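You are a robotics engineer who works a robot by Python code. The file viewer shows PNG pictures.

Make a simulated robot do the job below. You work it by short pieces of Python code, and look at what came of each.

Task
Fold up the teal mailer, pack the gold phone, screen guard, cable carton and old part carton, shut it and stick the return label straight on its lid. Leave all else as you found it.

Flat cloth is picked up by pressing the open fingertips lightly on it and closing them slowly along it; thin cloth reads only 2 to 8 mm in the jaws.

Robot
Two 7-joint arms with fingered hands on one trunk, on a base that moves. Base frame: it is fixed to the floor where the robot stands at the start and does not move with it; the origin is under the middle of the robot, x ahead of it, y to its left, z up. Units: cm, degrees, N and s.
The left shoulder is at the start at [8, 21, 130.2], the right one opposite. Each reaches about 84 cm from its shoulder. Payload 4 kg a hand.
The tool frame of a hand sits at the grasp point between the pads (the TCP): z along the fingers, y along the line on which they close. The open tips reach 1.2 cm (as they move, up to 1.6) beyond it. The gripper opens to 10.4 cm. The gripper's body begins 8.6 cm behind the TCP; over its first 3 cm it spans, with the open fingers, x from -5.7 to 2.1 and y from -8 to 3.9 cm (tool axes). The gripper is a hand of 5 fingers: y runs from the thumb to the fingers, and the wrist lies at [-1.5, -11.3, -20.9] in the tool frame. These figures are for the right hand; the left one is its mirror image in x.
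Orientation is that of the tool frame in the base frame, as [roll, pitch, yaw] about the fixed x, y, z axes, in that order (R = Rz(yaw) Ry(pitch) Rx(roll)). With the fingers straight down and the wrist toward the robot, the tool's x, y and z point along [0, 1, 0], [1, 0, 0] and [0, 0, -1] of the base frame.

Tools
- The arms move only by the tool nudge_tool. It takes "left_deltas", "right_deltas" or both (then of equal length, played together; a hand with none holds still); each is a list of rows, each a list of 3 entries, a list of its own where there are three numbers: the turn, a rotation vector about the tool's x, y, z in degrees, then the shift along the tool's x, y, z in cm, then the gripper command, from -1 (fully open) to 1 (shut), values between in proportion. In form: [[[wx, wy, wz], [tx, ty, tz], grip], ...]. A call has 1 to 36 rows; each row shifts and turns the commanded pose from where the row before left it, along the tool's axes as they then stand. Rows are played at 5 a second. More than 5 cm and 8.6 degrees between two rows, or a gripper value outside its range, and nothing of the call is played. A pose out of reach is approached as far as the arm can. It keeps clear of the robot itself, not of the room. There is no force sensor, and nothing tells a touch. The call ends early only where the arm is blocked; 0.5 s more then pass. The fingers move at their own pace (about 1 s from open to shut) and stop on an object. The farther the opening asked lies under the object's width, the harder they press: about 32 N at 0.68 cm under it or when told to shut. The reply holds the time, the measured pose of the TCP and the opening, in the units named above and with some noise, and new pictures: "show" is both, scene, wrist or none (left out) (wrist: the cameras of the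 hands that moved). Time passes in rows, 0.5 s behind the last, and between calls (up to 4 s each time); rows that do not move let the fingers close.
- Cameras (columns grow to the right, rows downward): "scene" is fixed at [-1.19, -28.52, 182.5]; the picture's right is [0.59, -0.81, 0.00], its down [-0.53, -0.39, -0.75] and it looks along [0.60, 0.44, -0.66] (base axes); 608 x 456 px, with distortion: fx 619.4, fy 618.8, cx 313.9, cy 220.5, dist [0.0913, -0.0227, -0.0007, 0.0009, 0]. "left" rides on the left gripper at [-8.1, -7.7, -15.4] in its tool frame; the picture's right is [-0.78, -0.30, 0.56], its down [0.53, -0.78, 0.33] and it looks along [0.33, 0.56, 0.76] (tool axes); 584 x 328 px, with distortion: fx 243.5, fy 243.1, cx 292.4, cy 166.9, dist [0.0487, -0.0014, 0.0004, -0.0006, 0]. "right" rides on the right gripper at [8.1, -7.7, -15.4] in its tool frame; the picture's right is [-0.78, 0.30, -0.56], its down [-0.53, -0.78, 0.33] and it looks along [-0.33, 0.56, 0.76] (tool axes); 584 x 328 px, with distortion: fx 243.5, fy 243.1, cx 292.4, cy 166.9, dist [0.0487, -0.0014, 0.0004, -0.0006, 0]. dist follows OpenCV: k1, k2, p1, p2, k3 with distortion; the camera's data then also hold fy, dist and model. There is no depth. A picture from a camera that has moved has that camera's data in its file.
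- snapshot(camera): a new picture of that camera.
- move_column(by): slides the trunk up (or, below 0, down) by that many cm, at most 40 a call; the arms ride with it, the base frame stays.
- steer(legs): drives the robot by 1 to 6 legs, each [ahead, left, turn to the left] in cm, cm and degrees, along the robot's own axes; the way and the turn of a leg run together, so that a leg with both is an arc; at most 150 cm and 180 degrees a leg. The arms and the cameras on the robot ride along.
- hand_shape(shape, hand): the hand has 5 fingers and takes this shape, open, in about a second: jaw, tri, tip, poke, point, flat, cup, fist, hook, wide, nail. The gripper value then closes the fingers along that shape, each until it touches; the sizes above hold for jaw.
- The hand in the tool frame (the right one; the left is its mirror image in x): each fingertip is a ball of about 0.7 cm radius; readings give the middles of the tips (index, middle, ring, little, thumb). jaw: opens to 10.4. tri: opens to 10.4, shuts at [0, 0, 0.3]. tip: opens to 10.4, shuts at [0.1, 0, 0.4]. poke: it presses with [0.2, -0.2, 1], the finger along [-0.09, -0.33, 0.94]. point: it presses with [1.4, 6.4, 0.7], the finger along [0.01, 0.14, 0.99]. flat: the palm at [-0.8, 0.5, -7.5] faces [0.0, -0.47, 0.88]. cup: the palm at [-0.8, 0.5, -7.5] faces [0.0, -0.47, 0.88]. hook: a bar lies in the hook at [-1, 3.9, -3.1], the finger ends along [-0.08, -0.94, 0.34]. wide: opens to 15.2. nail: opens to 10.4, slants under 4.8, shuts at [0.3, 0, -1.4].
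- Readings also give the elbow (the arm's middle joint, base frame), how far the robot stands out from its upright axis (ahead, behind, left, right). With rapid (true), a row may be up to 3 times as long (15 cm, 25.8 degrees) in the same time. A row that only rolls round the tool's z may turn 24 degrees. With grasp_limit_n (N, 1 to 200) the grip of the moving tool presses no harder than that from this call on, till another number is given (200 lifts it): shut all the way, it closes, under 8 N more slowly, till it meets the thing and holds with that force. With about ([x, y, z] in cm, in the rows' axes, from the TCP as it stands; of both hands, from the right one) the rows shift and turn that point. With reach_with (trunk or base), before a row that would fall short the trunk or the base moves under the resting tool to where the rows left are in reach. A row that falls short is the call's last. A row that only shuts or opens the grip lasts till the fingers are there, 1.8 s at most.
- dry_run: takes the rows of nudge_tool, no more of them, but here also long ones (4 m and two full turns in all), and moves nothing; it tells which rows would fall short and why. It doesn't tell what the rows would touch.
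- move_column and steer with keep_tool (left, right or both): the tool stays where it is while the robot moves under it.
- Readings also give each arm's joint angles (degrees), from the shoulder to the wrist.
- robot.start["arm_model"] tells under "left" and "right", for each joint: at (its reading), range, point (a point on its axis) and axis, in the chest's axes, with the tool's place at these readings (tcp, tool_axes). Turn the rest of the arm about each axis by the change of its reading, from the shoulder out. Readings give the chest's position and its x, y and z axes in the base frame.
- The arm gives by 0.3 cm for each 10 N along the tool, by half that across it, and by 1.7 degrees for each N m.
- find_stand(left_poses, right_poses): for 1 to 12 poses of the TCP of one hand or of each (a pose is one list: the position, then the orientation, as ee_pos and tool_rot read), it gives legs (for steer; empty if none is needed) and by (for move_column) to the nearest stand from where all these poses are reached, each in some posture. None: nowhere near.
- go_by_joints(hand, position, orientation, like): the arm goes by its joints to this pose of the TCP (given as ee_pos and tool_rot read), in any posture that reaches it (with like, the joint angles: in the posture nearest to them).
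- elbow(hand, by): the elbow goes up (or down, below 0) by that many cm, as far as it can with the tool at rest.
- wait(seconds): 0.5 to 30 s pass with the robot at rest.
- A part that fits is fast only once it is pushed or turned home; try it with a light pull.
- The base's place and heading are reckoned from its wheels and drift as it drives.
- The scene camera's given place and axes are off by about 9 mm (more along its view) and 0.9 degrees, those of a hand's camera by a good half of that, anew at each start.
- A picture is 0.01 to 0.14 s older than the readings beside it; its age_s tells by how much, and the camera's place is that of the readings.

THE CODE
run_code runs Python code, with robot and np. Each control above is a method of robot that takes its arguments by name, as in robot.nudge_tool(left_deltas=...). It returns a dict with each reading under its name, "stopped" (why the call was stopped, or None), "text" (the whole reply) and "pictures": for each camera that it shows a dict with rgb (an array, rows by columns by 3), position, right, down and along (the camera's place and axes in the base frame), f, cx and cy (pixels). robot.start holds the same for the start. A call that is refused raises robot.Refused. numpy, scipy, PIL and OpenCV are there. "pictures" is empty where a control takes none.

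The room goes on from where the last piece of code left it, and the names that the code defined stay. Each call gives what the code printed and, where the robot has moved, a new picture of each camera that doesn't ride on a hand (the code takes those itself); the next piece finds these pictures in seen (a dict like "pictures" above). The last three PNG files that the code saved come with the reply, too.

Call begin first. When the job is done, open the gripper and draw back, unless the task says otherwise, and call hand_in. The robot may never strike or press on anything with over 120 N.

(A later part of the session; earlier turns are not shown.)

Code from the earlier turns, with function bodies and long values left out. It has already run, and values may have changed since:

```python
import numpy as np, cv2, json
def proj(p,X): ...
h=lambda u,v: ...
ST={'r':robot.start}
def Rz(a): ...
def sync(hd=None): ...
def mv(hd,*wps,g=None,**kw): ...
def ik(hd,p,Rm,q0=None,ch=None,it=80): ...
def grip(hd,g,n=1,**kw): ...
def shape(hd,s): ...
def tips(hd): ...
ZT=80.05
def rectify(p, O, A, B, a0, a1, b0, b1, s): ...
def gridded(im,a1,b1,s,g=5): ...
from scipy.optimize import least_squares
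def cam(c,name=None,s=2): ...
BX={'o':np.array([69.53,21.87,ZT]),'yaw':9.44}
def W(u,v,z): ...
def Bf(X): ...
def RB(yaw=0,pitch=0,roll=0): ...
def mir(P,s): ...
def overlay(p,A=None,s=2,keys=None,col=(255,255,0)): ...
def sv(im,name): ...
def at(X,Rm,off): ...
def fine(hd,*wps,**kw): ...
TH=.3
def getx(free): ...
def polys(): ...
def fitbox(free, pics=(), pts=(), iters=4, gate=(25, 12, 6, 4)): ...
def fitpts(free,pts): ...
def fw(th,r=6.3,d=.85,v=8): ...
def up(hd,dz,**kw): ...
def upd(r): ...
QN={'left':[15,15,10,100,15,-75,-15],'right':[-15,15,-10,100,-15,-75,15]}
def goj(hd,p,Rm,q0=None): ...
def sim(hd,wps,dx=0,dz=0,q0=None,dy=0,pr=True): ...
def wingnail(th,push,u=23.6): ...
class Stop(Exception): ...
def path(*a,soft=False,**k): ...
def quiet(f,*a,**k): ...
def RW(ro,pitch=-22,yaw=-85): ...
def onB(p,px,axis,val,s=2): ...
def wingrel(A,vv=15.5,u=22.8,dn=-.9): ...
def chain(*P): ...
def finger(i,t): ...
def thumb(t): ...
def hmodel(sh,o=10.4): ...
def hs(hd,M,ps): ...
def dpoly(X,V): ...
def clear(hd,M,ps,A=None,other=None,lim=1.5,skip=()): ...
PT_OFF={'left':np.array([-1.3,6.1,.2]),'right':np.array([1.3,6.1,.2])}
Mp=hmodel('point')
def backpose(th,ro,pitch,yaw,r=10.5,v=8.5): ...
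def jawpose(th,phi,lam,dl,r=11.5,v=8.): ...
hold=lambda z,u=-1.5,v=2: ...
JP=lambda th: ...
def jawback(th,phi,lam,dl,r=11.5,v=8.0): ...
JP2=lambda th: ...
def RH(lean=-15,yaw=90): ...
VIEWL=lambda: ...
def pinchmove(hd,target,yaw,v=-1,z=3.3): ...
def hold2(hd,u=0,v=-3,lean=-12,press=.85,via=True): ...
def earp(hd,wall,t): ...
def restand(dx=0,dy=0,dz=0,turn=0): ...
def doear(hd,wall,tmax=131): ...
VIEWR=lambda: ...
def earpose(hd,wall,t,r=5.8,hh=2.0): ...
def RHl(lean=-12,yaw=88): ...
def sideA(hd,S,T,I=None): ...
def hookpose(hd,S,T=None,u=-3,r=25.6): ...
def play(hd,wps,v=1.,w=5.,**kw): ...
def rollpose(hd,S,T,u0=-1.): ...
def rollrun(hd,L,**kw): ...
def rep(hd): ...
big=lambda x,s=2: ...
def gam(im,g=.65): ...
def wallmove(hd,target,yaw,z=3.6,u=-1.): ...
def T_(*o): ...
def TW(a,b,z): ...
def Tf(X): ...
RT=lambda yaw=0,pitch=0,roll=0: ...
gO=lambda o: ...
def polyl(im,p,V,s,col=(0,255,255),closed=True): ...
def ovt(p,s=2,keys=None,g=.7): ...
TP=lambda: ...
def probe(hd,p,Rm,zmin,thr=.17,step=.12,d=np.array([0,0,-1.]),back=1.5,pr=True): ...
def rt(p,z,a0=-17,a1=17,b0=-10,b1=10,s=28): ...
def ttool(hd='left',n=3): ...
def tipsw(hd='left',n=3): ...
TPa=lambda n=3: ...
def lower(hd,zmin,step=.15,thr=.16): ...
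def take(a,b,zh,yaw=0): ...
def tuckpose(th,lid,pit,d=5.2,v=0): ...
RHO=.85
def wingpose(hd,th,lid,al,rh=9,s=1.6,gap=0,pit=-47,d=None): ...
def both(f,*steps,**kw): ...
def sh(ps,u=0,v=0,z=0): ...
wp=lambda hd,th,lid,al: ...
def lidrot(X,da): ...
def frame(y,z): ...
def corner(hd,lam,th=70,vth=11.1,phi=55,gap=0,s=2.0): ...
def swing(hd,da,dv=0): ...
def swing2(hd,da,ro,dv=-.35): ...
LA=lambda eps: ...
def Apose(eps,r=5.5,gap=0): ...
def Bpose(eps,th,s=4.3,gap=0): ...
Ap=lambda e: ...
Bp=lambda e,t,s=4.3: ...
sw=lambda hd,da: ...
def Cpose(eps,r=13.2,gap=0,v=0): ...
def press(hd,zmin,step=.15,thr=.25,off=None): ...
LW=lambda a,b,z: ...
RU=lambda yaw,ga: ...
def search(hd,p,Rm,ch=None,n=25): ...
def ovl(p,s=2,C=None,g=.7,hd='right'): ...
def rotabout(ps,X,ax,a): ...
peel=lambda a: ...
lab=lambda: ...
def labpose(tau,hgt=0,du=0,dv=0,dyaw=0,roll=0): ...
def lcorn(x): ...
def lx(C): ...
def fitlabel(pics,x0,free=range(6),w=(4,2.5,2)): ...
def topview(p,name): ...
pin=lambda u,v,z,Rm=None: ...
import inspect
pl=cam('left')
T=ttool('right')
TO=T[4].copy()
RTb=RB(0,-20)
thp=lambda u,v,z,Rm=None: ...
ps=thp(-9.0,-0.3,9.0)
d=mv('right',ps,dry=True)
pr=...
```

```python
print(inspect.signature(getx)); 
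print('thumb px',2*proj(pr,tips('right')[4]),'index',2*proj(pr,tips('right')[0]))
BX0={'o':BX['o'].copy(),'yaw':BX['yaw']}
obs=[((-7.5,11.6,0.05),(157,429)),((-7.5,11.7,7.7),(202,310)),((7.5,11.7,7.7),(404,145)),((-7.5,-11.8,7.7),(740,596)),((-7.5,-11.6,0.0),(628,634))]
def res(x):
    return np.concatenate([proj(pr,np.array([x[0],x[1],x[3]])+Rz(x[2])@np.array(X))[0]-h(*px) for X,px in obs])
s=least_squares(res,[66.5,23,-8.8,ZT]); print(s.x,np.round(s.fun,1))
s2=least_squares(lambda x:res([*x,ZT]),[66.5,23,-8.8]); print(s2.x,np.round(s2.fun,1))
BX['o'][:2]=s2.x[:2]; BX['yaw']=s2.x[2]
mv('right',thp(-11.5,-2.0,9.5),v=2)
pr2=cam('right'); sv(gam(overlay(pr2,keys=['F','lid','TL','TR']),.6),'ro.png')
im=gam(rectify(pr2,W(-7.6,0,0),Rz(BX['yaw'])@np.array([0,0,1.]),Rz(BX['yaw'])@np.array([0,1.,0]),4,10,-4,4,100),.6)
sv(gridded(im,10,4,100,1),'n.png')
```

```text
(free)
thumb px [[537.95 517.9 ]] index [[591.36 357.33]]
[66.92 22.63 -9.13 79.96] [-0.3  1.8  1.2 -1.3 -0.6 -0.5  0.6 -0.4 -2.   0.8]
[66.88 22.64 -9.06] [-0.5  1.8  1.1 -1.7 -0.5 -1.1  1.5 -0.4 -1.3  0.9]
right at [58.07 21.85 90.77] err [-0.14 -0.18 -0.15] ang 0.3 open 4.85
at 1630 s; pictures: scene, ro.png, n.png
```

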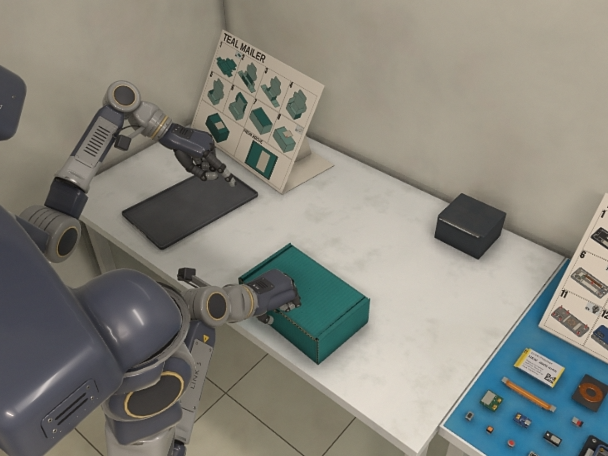

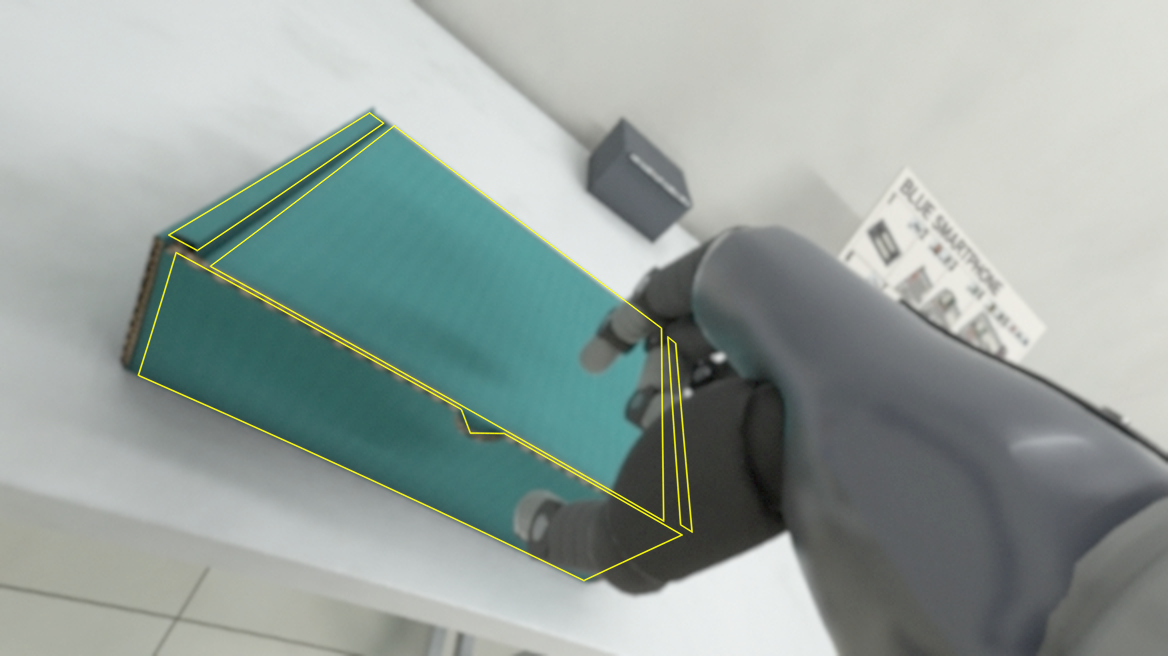

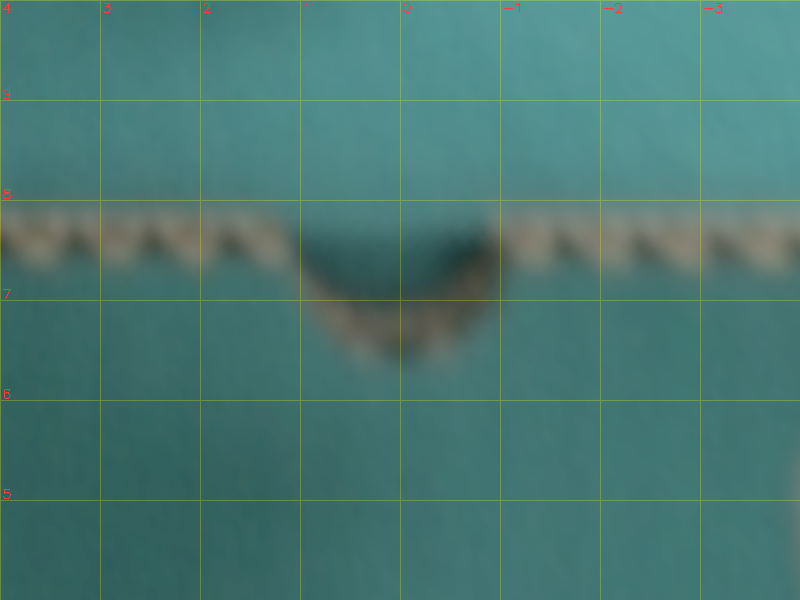

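```python
Mt5=hmodel('tip',5)
RPb=RB(-55,-8)
a=pin(9.3,0.5,12,RPb); b=pin(9.3,0.5,6.6,RPb); c=pin(8.7,0.5,6.6,RPb)
print(clear('left',Mp,c,other=(Mt5,thp(-7.7,0,7.1)),lim=3), clear('left',Mp,c,other=(Mt5,thp(-7,0,12)),lim=3))
d=mv('left',a,b,c,dry=True); print(d)
if d.startswith('every'):
    mv('left',a,v=3,w=6); fine('left',b,v=1.5); mv('left',c,v=.3)
    print(np.round([Bf(t) for t in tips('left')],2))
    fine('right',thp(-9.2,0,7.15),v=1)
    print(np.round([Bf(t) for t in tips('right')],2))
    pl=cam('left'); sv(gam(overlay(pl,keys=['F','lid','TL','TR','SL']),.6),'lo.png')
    pr=cam('right'); sv(gam(big(pr),.6),'r.png')
```

```text
{'B': (-0.3, (-1, 6, -1)), 'lid': (-0.3, (-1, 6, -1)), 'TL': (2.7, (2, 0, -4)), 'IL': (2.7, (2, 0, -4)), 'WL': (2.4, (2, 0, -4))} {'B': (-0.3, (-1, 6, -1)), 'lid': (-0.3, (-1, 6, -1)), 'TL': (2.7, (2, 0, -4)), 'IL': (2.7, (2, 0, -4)), 'WL': (2.4, (2, 0, -4))}
every row is in reach
left fingertips at the last pose, as now bent (base frame): [[75.7, 21.6, 86.7], [74.3, 29.5, 91.4], [75.6, 30.5, 91.9], [76.7, 31.1, 92.3], [73.8, 24.6, 88.9]]
left at [74.53 27.76 91.27] err [-0.09 -0.03  0.01] ang 0.3 open 0.0
left at [74.65 27.94 85.92] err [0.03 0.15 0.06] ang 0.2 open 0.0
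left at [73.86 27.85 85.97] err [-0.17 -0.03  0.11] ang 0.1 open 0.0
[[ 8.51  0.24  6.83]
 [ 6.    7.98 11.45]
 [ 7.05  9.2  11.91]
 [ 7.97  9.93 12.38]
 [ 6.12  3.    8.98]]
right at [61.01 23.85 88.5 ] err [ 0.21  0.21 -0.07] ang 0.3 open 4.85
[[-2.83  0.35  9.17]
 [-8.04 -0.67 12.67]
 [-8.5  -2.21 13.36]
 [-8.81 -3.34 13.95]
 [-9.02  0.23  7.08]]
at 1639 s; pictures: scene, lo.png, r.png
```

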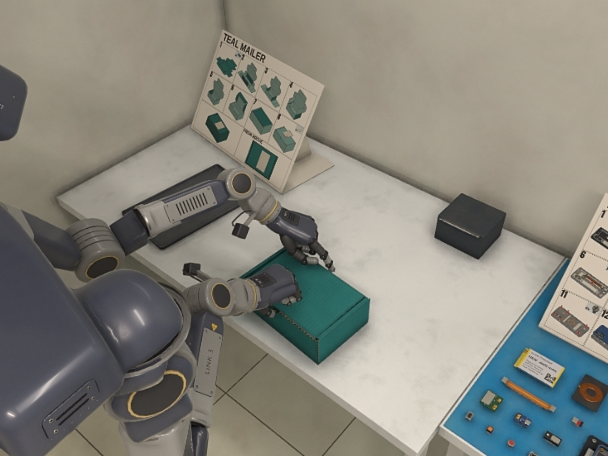

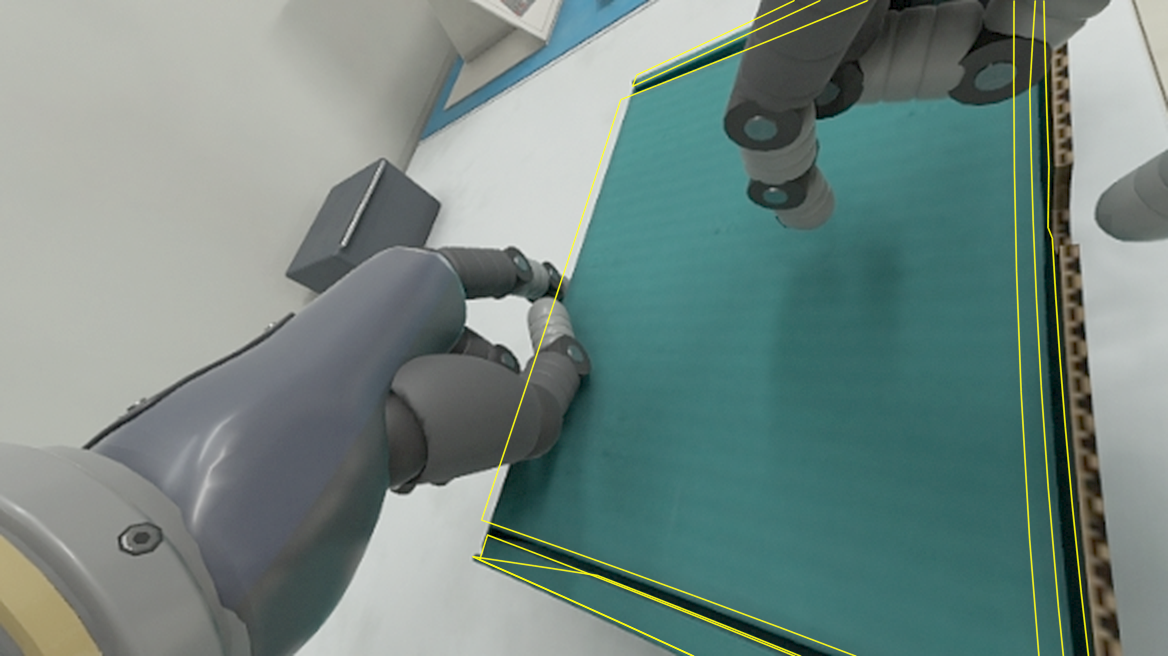

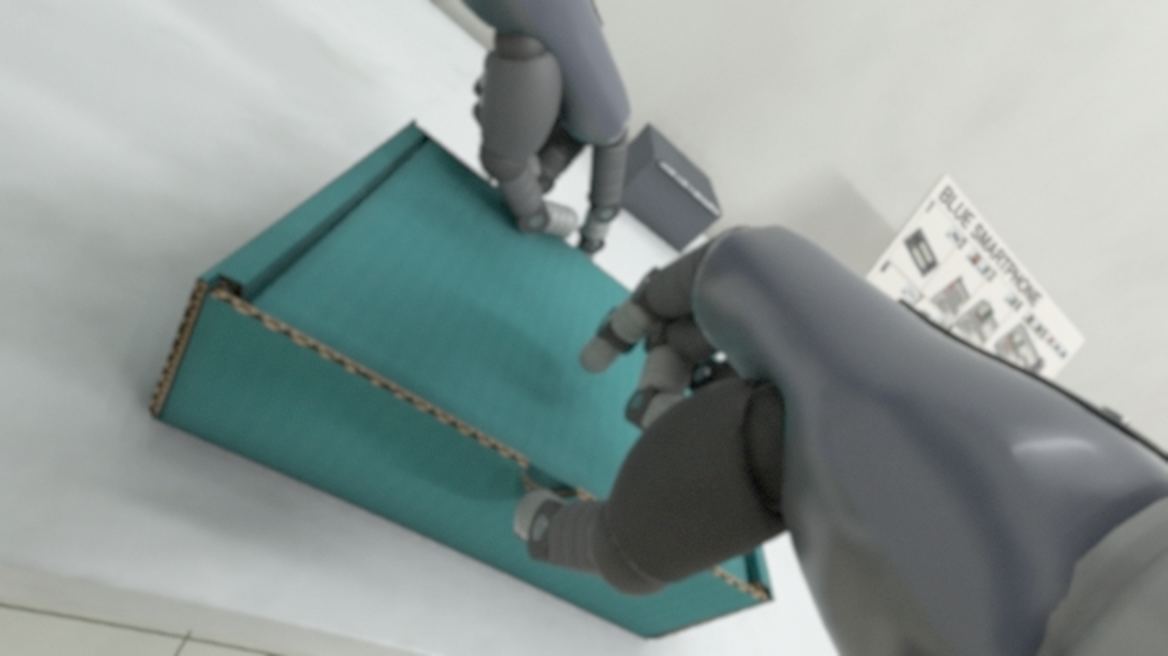

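```python
RPb=RB(-80,-8)
c=pin(8.65,0.5,6.6,RPb); d=mv('left',c,dry=True); print(d)
if d.startswith('every'): mv('left',c,w=3)
print(np.round([Bf(t) for t in tips('left')],2))
for u in np.arange(-8.8,-7.19,.2):
    quiet(mv,'right',thp(u,-0.1,7.15))
    print(round(u,1),np.round(Bf(tips('right')[4]),2),np.round(Bf(tips('left')[0]),2),ST['r']['right_opening'],np.round(ttool('right')[4],2),np.round(ttool('left')[0],2))
pl=cam('left'); sv(gam(big(pl),.6),'l.png')
pr=cam('right'); sv(gam(big(pr),.6),'r.png')
```

```text
left hand would fall short: row 3, 4 (row 3: joint 4 at its end (1 is at the shoulder); short by 0.7 cm and 6.0 degrees; no clear posture reaches the last pose from here; it does with the base 10.0 cm ahead and 0.0 to the left; it does with the tool turned by [1.0, -30.0, 4.0] degrees about the base axes; with reach_with the robot looks for a place from which the rows are in reach)
left fingertips at the last pose, as now bent (base frame): [[75.4, 21.7, 86.8], [77.5, 29.5, 91.5], [79.1, 29.9, 92.0], [80.3, 30.0, 92.4], [74.9, 25.3, 89.0]]
[[ 8.74  0.33  6.66]
 [ 6.24  8.08 11.28]
 [ 7.28  9.29 11.74]
 [ 8.21 10.02 12.2 ]
 [ 6.36  3.09  8.81]]
-8.8 [-8.72  0.13  7.11] [8.75 0.33 6.66] 4.85 [-0.02 -3.32  0.25] [-1.44  6.38 -0.01]
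-8.6 [-8.45  0.12  7.14] [8.75 0.33 6.66] 4.89 [-0.02 -3.32  0.25] [-1.44  6.38 -0.01]
-8.4 [-8.31  0.08  7.16] [8.67 0.23 6.72] 4.94 [ 0.01 -3.3   0.26] [-1.44  6.38 -0.01]
-8.2 [-8.23  0.19  7.15] [8.67 0.26 6.75] 5.02 [ 0.01 -3.3   0.26] [-1.44  6.38 -0.01]
-8.0 [-8.02  0.18  7.27] [8.69 0.33 6.78] 5.01 [ 0.01 -3.3   0.26] [-1.44  6.38 -0.01]
-7.8 [-7.94  0.18  7.29] [8.55 0.42 6.97] 5.11 [ 0.04 -3.27  0.38] [-1.44  6.38 -0.01]
-7.6 [-7.44  0.15  7.34] [8.58 0.36 6.82] 5.07 [-0.02 -3.32  0.27] [-1.44  6.38 -0.01]
-7.4 [-7.38  0.12  7.25] [8.63 0.31 6.92] 5.09 [ 0.01 -3.32  0.27] [-1.46  6.27  0.03]
-7.2 [-7.14  0.05  7.22] [8.78 0.44 6.9 ] 5.04 [ 0.02 -3.29  0.39] [-1.4   6.36  0.  ]
at 1672 s; pictures: scene, l.png, r.png
```

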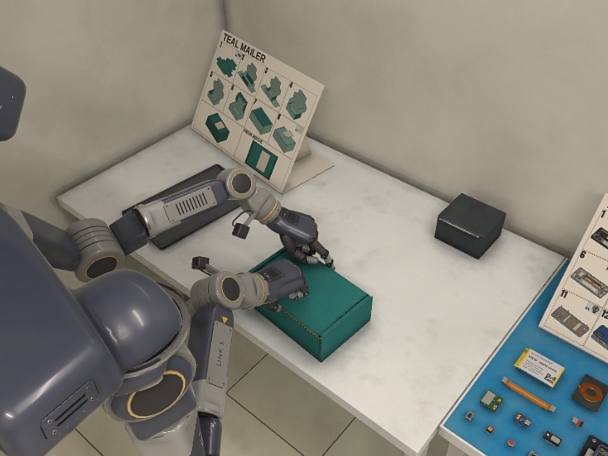

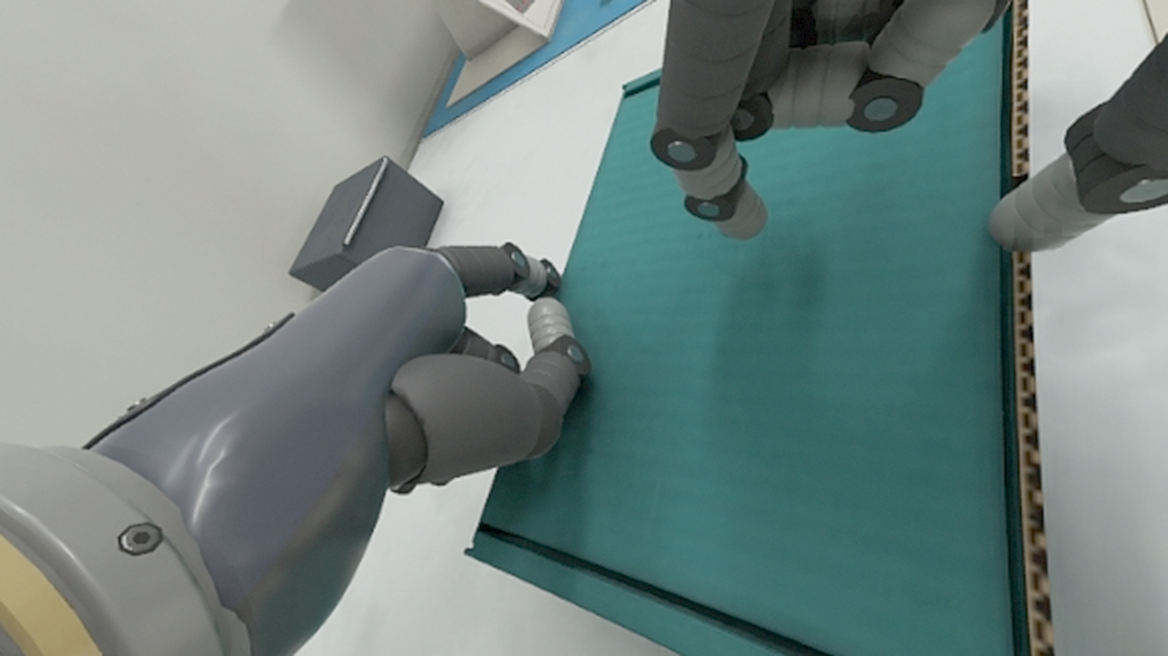

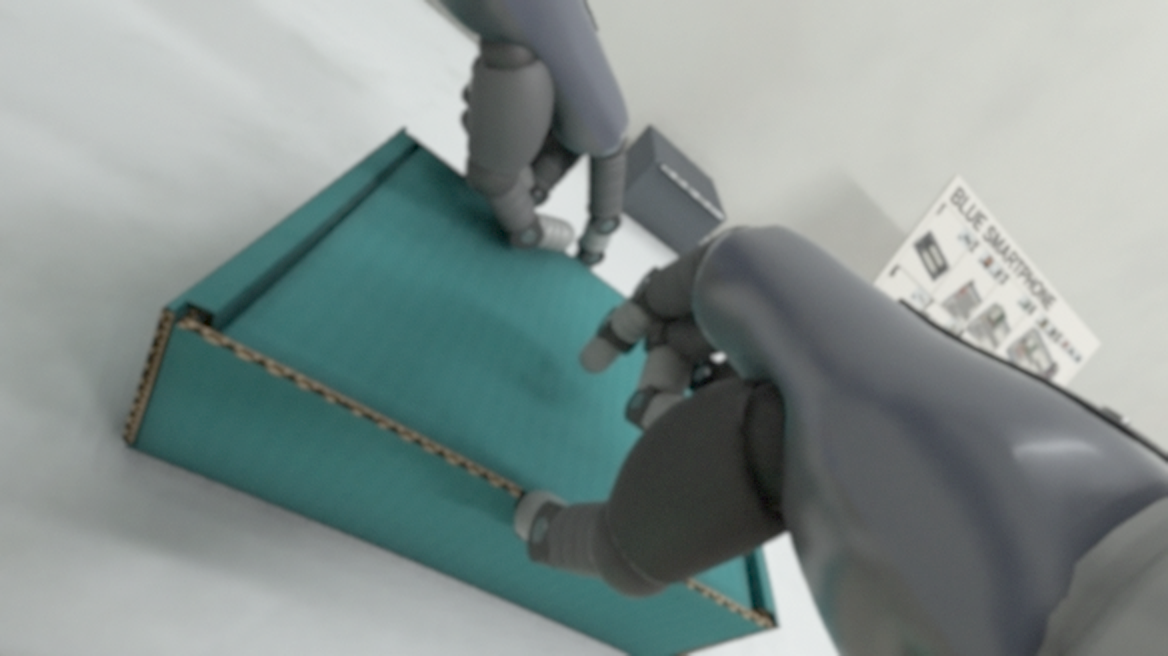

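```python
RPb=RB(-55,-8)
def st2(tag=''): print(tag,np.round(Bf(tips('right')[4]),2),np.round(Bf(tips('left')[0]),2),ST['r']['right_opening'],np.round(ttool('right')[4],2),np.round(ttool('left')[0],2))
for u,z in [(-7.0,7.1),(-6.85,7.1)]:
    quiet(mv,'right',thp(u,-0.1,z)); st2((u,z))
pl0=cam('left')
quiet(mv,'right',thp(-6.85,-0.1,8.1),v=.25); st2()
pl=cam('left'); sv(np.vstack([gam(big(pl0),.6)[:400],gam(big(pl),.6)[:400]]),'l.png')
pr=cam('right'); sv(gam(big(pr),.6),'r.png')
```

```text
(-7.0, 7.1) [-7.26  0.15  7.24] [8.79 0.3  6.88] 5.1 [ 0.02 -3.35  0.27] [-1.44  6.36 -0.  ]
(-6.85, 7.1) [-7.01  0.2   7.34] [8.72 0.52 6.78] 5.07 [-0.04 -3.42  0.37] [-1.39  6.25  0.01]
 [-6.37  0.3   7.98] [8.83 0.42 6.71] 4.75 [ 0.02 -3.15  0.33] [-1.4   6.27 -0.03]
at 1684 s; pictures: scene, l.png, r.png
```

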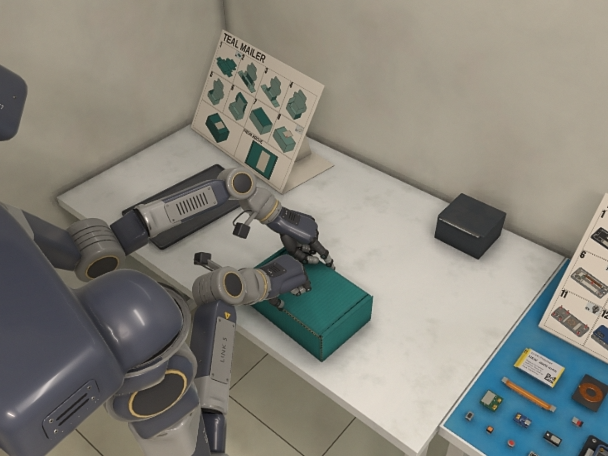

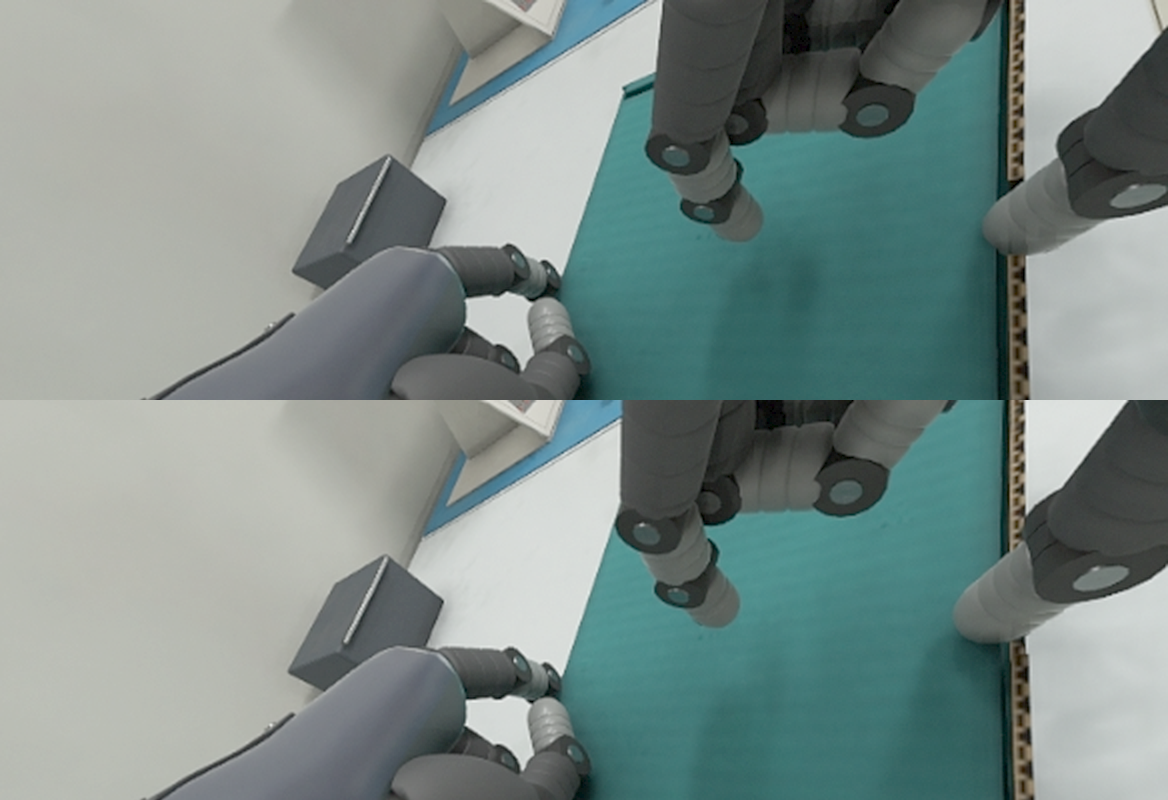

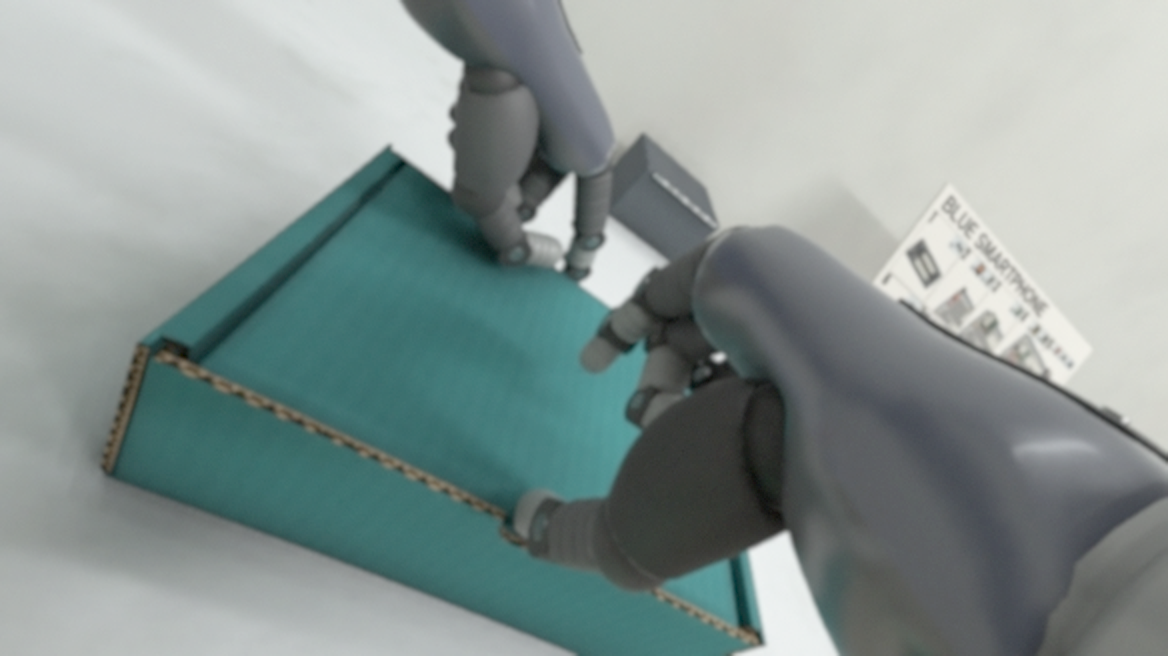

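```python
def probe_th(u,v,z0,z1,step=.1,thr=.22):
    quiet(fine,'right',thp(u,v,z0),v=1)
    off=np.mean([(upd(robot.wait(seconds=.5)),Bf(tips('right')[4]))[1] for i in range(3)],0)-[u,v,z0]; z=z0; log=[]
    while z>z1:
        z-=step; quiet(mv,'right',thp(u,v,z)); t=Bf(tips('right')[4]); log.append(np.round([z,*t],2).tolist())
        if t[2]-off[2]-z>thr: break
    print(np.round(off,2),log[-5:]); quiet(mv,'right',thp(u,v,z0+.3))
quiet(mv,'right',thp(-6.85,-0.1,8.8))
probe_th(-5.8,0,8.5,7.2)
quiet(mv,'right',thp(-7.9,0,9.0),v=1)
probe_th(-7.7,0,8.0,6.3)
pl=cam('left'); sv(gam(big(pl),.6),'l.png')
```

```text
[-0.39  0.01 -0.18] [[8.4, -6.2, 0.03, 8.28], [8.3, -5.91, 0.11, 8.45]]
[-0.01  0.06 -0.05] [[7.9, -7.62, 0.14, 7.84], [7.8, -7.71, 0.07, 7.81], [7.7, -7.71, 0.06, 7.81], [7.6, -7.77, -0.01, 7.74], [7.5, -7.71, -0.05, 7.77]]
at 1697 s; pictures: scene, l.png
```

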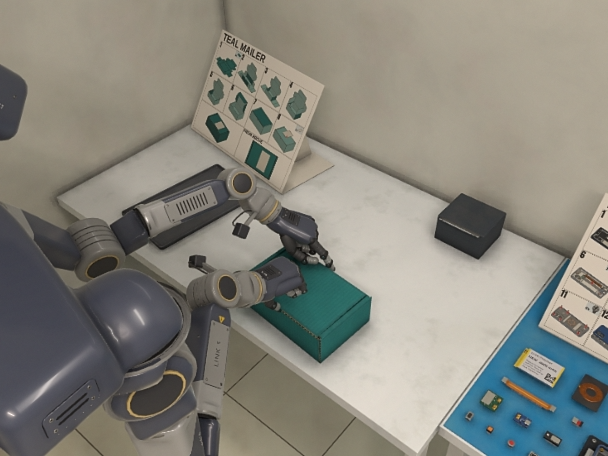

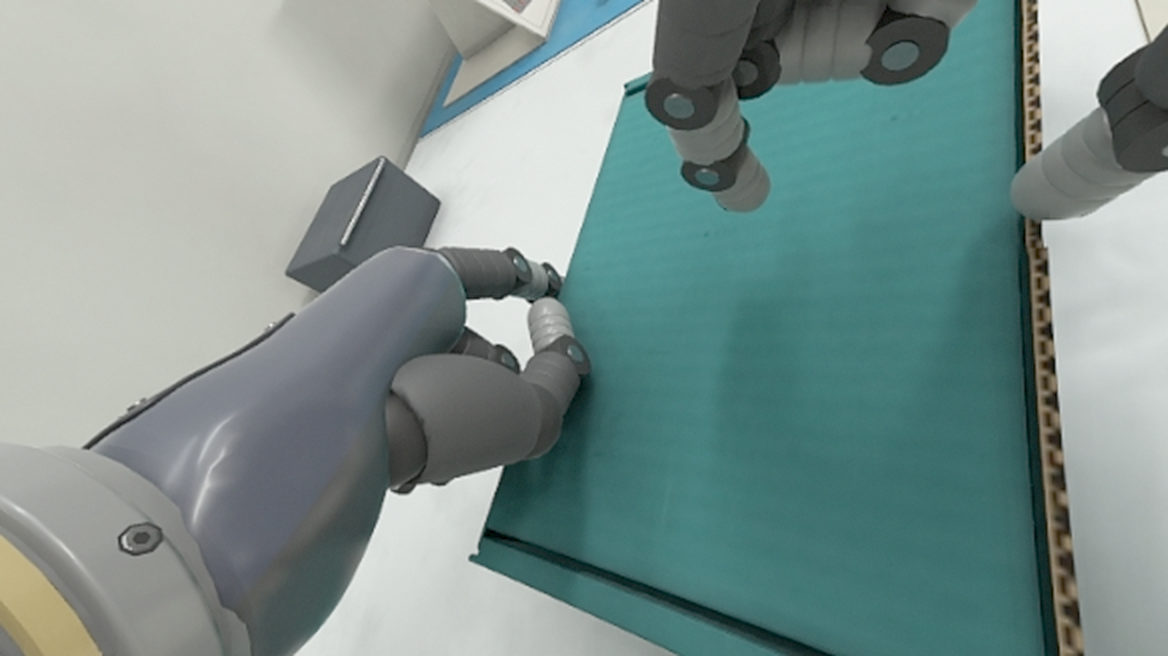

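```python
def scan_th(u,v,z0,z1,step=.1,lim=.4):
    quiet(mv,'right',thp(u,v,z0+.2),v=1); upd(robot.wait(seconds=.5)); log=[]
    for z in np.arange(z0,z1-.01,-step):
        quiet(mv,'right',thp(u,v,z)); t=Bf(tips('right')[4]); log.append([z,*t])
        if len(log)>3 and t[2]-z-np.mean([l[3]-l[0] for l in log[:3]])>lim: break
    print(np.round(log,2)); quiet(mv,'right',thp(u,v,z0+.3))
quiet(mv,'right',thp(-7.7,0,8.9)); scan_th(-6.0,0,8.6,7.4)
quiet(mv,'right',thp(-8.1,0,8.9),v=1); scan_th(-8.1,0,8.0,6.4)
```

```text
[[ 8.6  -6.08  0.12  8.64]
 [ 8.5  -6.07  0.11  8.44]
 [ 8.4  -6.07  0.08  8.45]
 [ 8.3  -6.09  0.09  8.41]
 [ 8.2  -6.03  0.08  8.31]
 [ 8.1  -6.06  0.12  8.43]
 [ 8.   -6.13  0.05  8.38]
 [ 7.9  -5.98  0.01  8.35]]
[[ 8.   -8.04  0.06  8.16]
 [ 7.9  -8.   -0.01  8.08]
 [ 7.8  -7.92  0.04  7.83]
 [ 7.7  -8.02  0.09  7.86]
 [ 7.6  -8.12  0.03  7.65]
 [ 7.5  -8.16  0.02  7.69]
 [ 7.4  -8.11 -0.1   7.36]
 [ 7.3  -8.12 -0.1   7.31]
 [ 7.2  -8.06 -0.05  7.23]
 [ 7.1  -7.98 -0.12  7.25]
 [ 7.   -7.89 -0.15  7.15]
 [ 6.9  -8.14  0.    6.84]
 [ 6.8  -7.89  0.1   6.96]
 [ 6.7  -7.86  0.09  6.95]
 [ 6.6  -8.04 -0.06  6.66]
 [ 6.5  -8.11 -0.04  6.64]
 [ 6.4  -8.1  -0.06  6.64]]
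at 1715 s; pictures: scene
```

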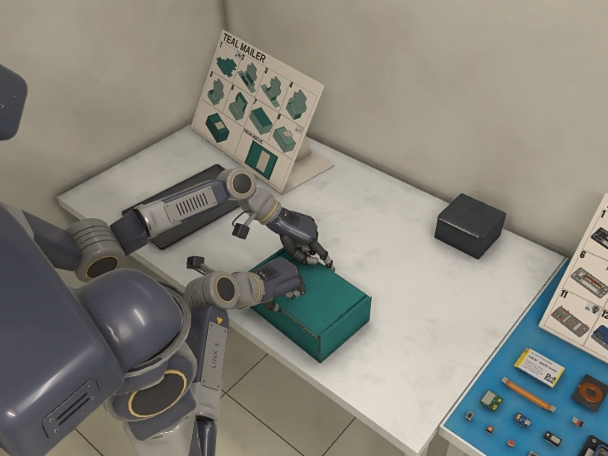

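```python
quiet(mv,'right',thp(-8.6,0,8.3)); quiet(mv,'right',thp(-8.6,0,6.95),v=.5); ims=[]
def crop(): 
    p=cam('left'); return gam(big(p),.6)[60:400,800:1168]
for u,z in [(-8.2,6.95),(-7.8,6.95),(-7.5,6.95),(-7.2,7.0)]:
    quiet(mv,'right',thp(u,0,z),v=.2); st2((u,z)); ims.append(crop())
for u,z in [(-7.1,7.3),(-7.05,7.6)]:
    quiet(mv,'right',thp(u,0,z),v=.1); st2((u,z)); ims.append(crop())
sv(np.vstack([np.hstack(ims[:3]),np.hstack(ims[3:])]),'l.png')
pr=cam('right'); sv(gam(big(pr),.6),'r.png')
```

```text
(-8.2, 6.95) [-8.1  -0.06  7.11] [8.61 0.31 6.69] 5.02 [-0.09 -3.3   0.28] [-1.39  6.34  0.05]
(-7.8, 6.95) [-7.67  0.01  7.06] [8.6  0.31 6.7 ] 5.05 [-0.09 -3.3   0.28] [-1.39  6.34  0.05]
(-7.5, 6.95) [-7.7   0.05  7.2 ] [8.62 0.42 6.81] 5.13 [-0.03 -3.3   0.26] [-1.38  6.22 -0.01]
(-7.2, 7.0) [-7.3   0.16  7.27] [8.72 0.5  6.9 ] 5.04 [ 0.01 -3.34  0.3 ] [-1.45  6.36 -0.03]
(-7.1, 7.3) [-7.32 -0.01  7.34] [8.59 0.34 6.89] 5.03 [-0.05 -3.32  0.29] [-1.45  6.36 -0.03]
(-7.05, 7.6) [-6.91  0.08  7.98] [8.74 0.39 6.85] 4.82 [ 0.01 -3.17  0.25] [-1.41  6.25  0.02]
at 1741 s; pictures: scene, l.png, r.png
```

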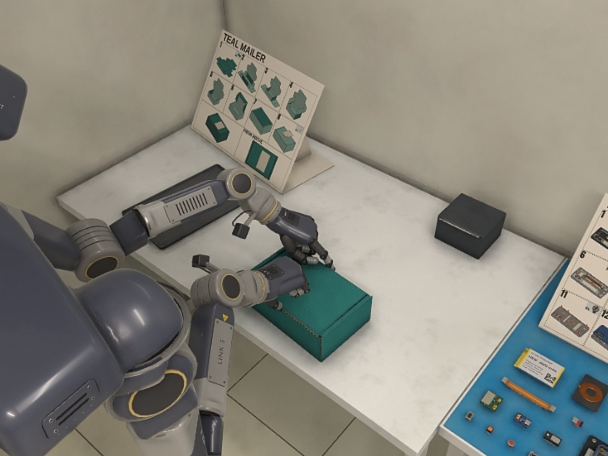

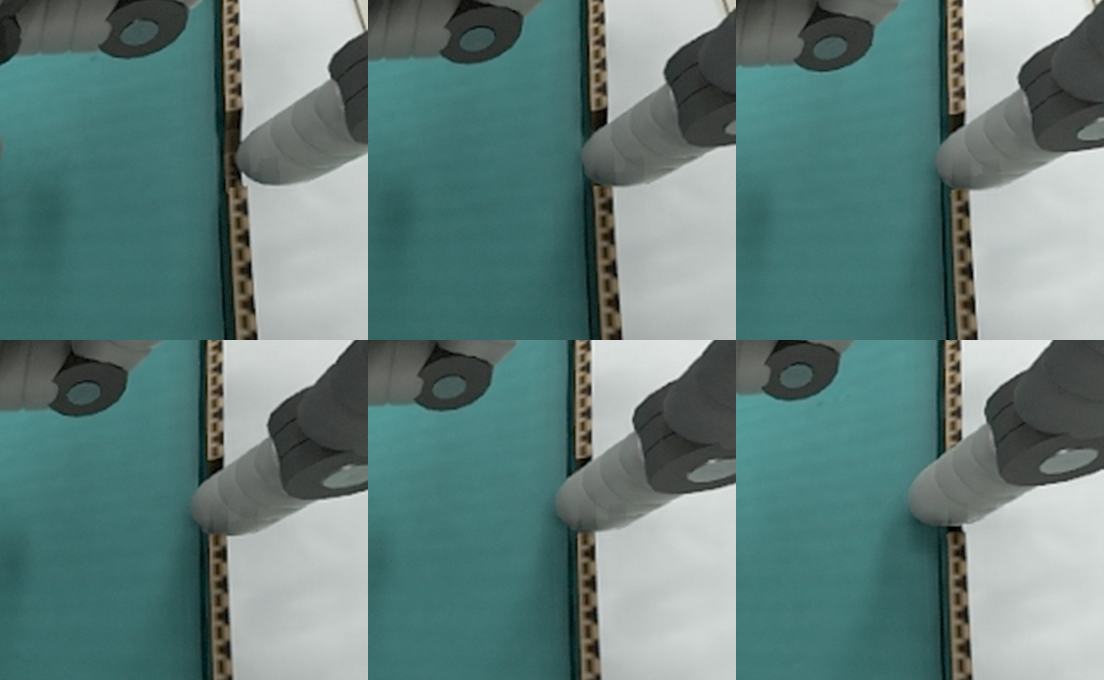

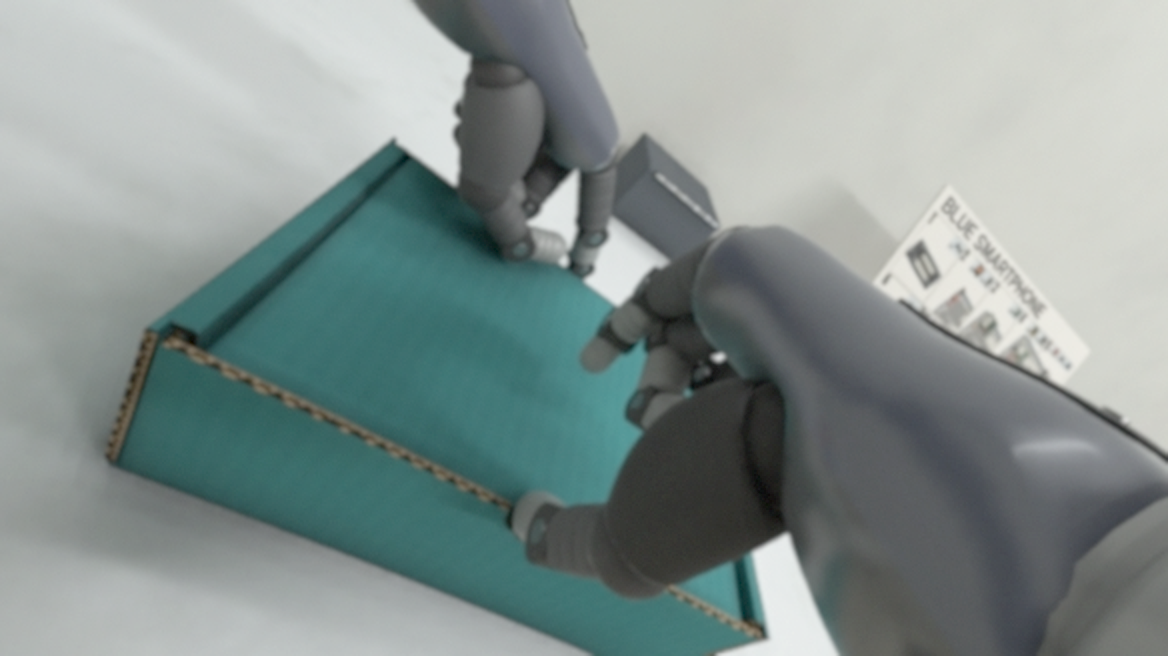

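```python
quiet(mv,'right',thp(-7.3,0,9.0),v=.5); quiet(mv,'right',thp(-7.5,3,13),v=1.5)
shape('right','nail'); grip('right',gO(4.0),1); upd(robot.wait(seconds=.5))
print(np.round(ttool('right'),2),ST['r']['right_opening']); print(np.round([Bf(t) for t in tips('right')],2))
pl=cam('left'); print('left cam at',Bf(pl['position'])); sv(gam(big(pl),.6),'l.png')
pr=cam('right'); sv(gam(big(pr,4),.6)[500:1312,800:1600],'r.png')
```

```text
[[ 0.1   2.71 -1.37]
 [-0.93 -0.5  -4.67]
 [-2.46 -0.71 -5.48]
 [-3.63 -0.72 -6.13]
 [ 0.12 -2.83 -1.56]] 4.11
[[-2.34  3.19 16.9 ]
 [-6.48  2.12 18.89]
 [-6.94  0.58 19.58]
 [-7.16 -0.59 20.18]
 [-7.6   3.16 15.17]]
left cam at [-7.03  9.44 20.28]
at 1748 s; pictures: scene, l.png, r.png
```

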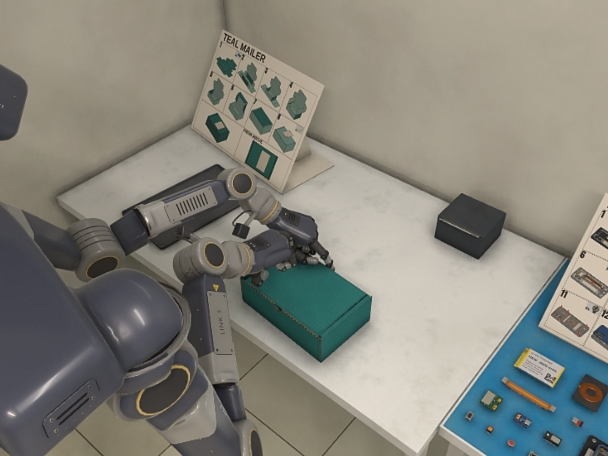

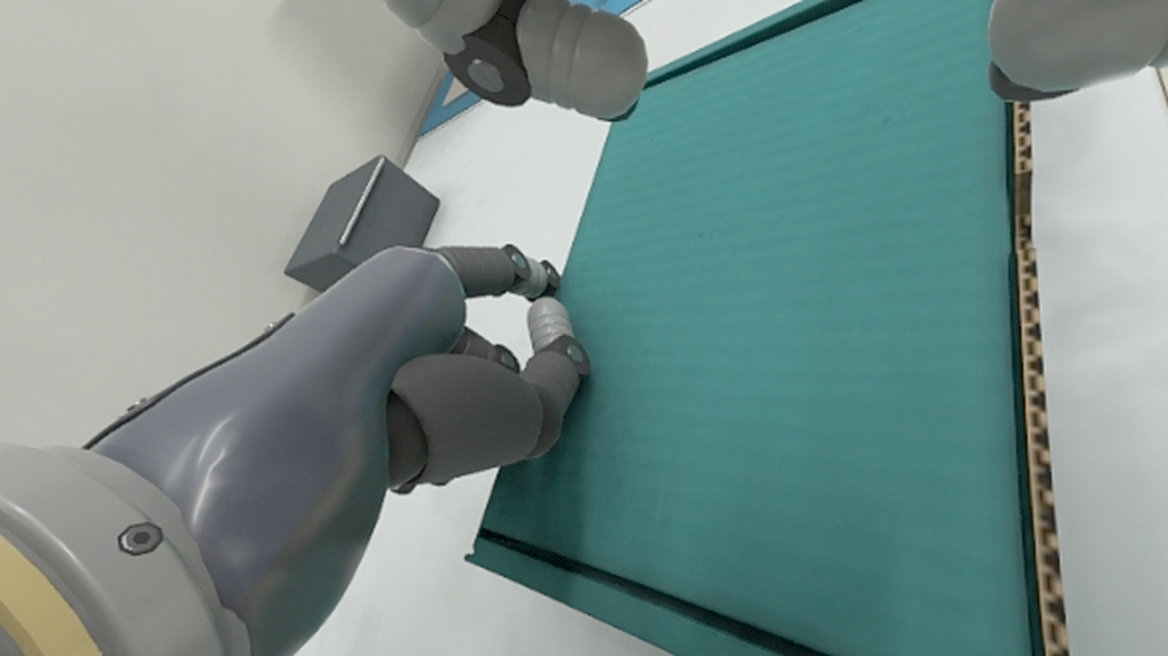

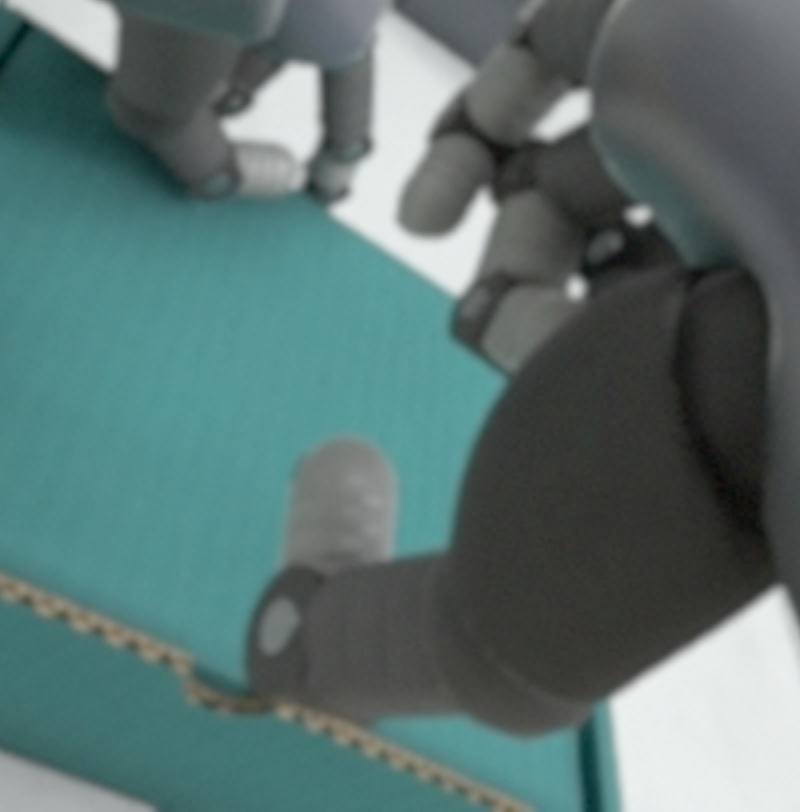

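```python
TO=np.array([0.12,-2.83,-1.54]); RTb=RB(0,-27)
d=mv('right',thp(-9.6,0,11),thp(-9.6,0,7.3),thp(-7,0,7.3),thp(-7,0,11),dry=True); print(d)
assert d.startswith('every')
quiet(mv,'right',thp(-9.6,0,11),v=1.5); quiet(fine,'right',thp(-9.6,0,7.3),v=1); st2(); ims=[]
for u,z in [(-9.0,7.3),(-8.5,7.3),(-8.1,7.25),(-7.8,7.2),(-7.55,7.15),(-7.3,7.15)]:
    quiet(mv,'right',thp(u,-.05,z),v=.2); st2((u,z)); ims.append(crop())
sv(np.vstack([np.hstack(ims[:3]),np.hstack(ims[3:])]),'l.png')
pr=cam('right'); sv(gam(big(pr),.6),'r.png')
```

```text
every row is in reach
right fingertips at the last pose, as now bent (base frame): [[65.0, 23.0, 93.7], [60.6, 22.7, 95.2], [59.7, 21.2, 95.8], [59.2, 20.1, 96.3], [60.1, 23.8, 91.2]]
 [-9.74  0.    7.39] [8.52 0.67 6.68] 4.11 [ 0.12 -2.83 -1.56] [-1.36  6.37  0.02]
(-9.0, 7.3) [-9.13  0.07  7.4 ] [8.68 0.33 6.78] 4.11 [ 0.12 -2.83 -1.56] [-1.36  6.37  0.02]
(-8.5, 7.3) [-8.61 -0.07  7.27] [8.68 0.34 6.78] 4.11 [ 0.12 -2.83 -1.56] [-1.36  6.37  0.02]
(-8.1, 7.25) [-8.18 -0.06  7.12] [8.67 0.34 6.77] 4.11 [ 0.12 -2.83 -1.56] [-1.36  6.37  0.02]
(-7.8, 7.2) [-7.86 -0.02  7.24] [8.66 0.34 6.77] 4.11 [ 0.12 -2.83 -1.56] [-1.36  6.37  0.02]
(-7.55, 7.15) [-7.87  0.08  7.22] [8.67 0.36 6.85] 4.12 [ 0.1  -2.77 -1.56] [-1.39  6.23  0.06]
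(-7.3, 7.15) [-7.64  0.34  7.34] [8.91 0.39 6.69] 4.09 [ 0.39 -2.78 -1.52] [-1.37  6.34  0.  ]
at 1779 s; pictures: scene, l.png, r.png
```

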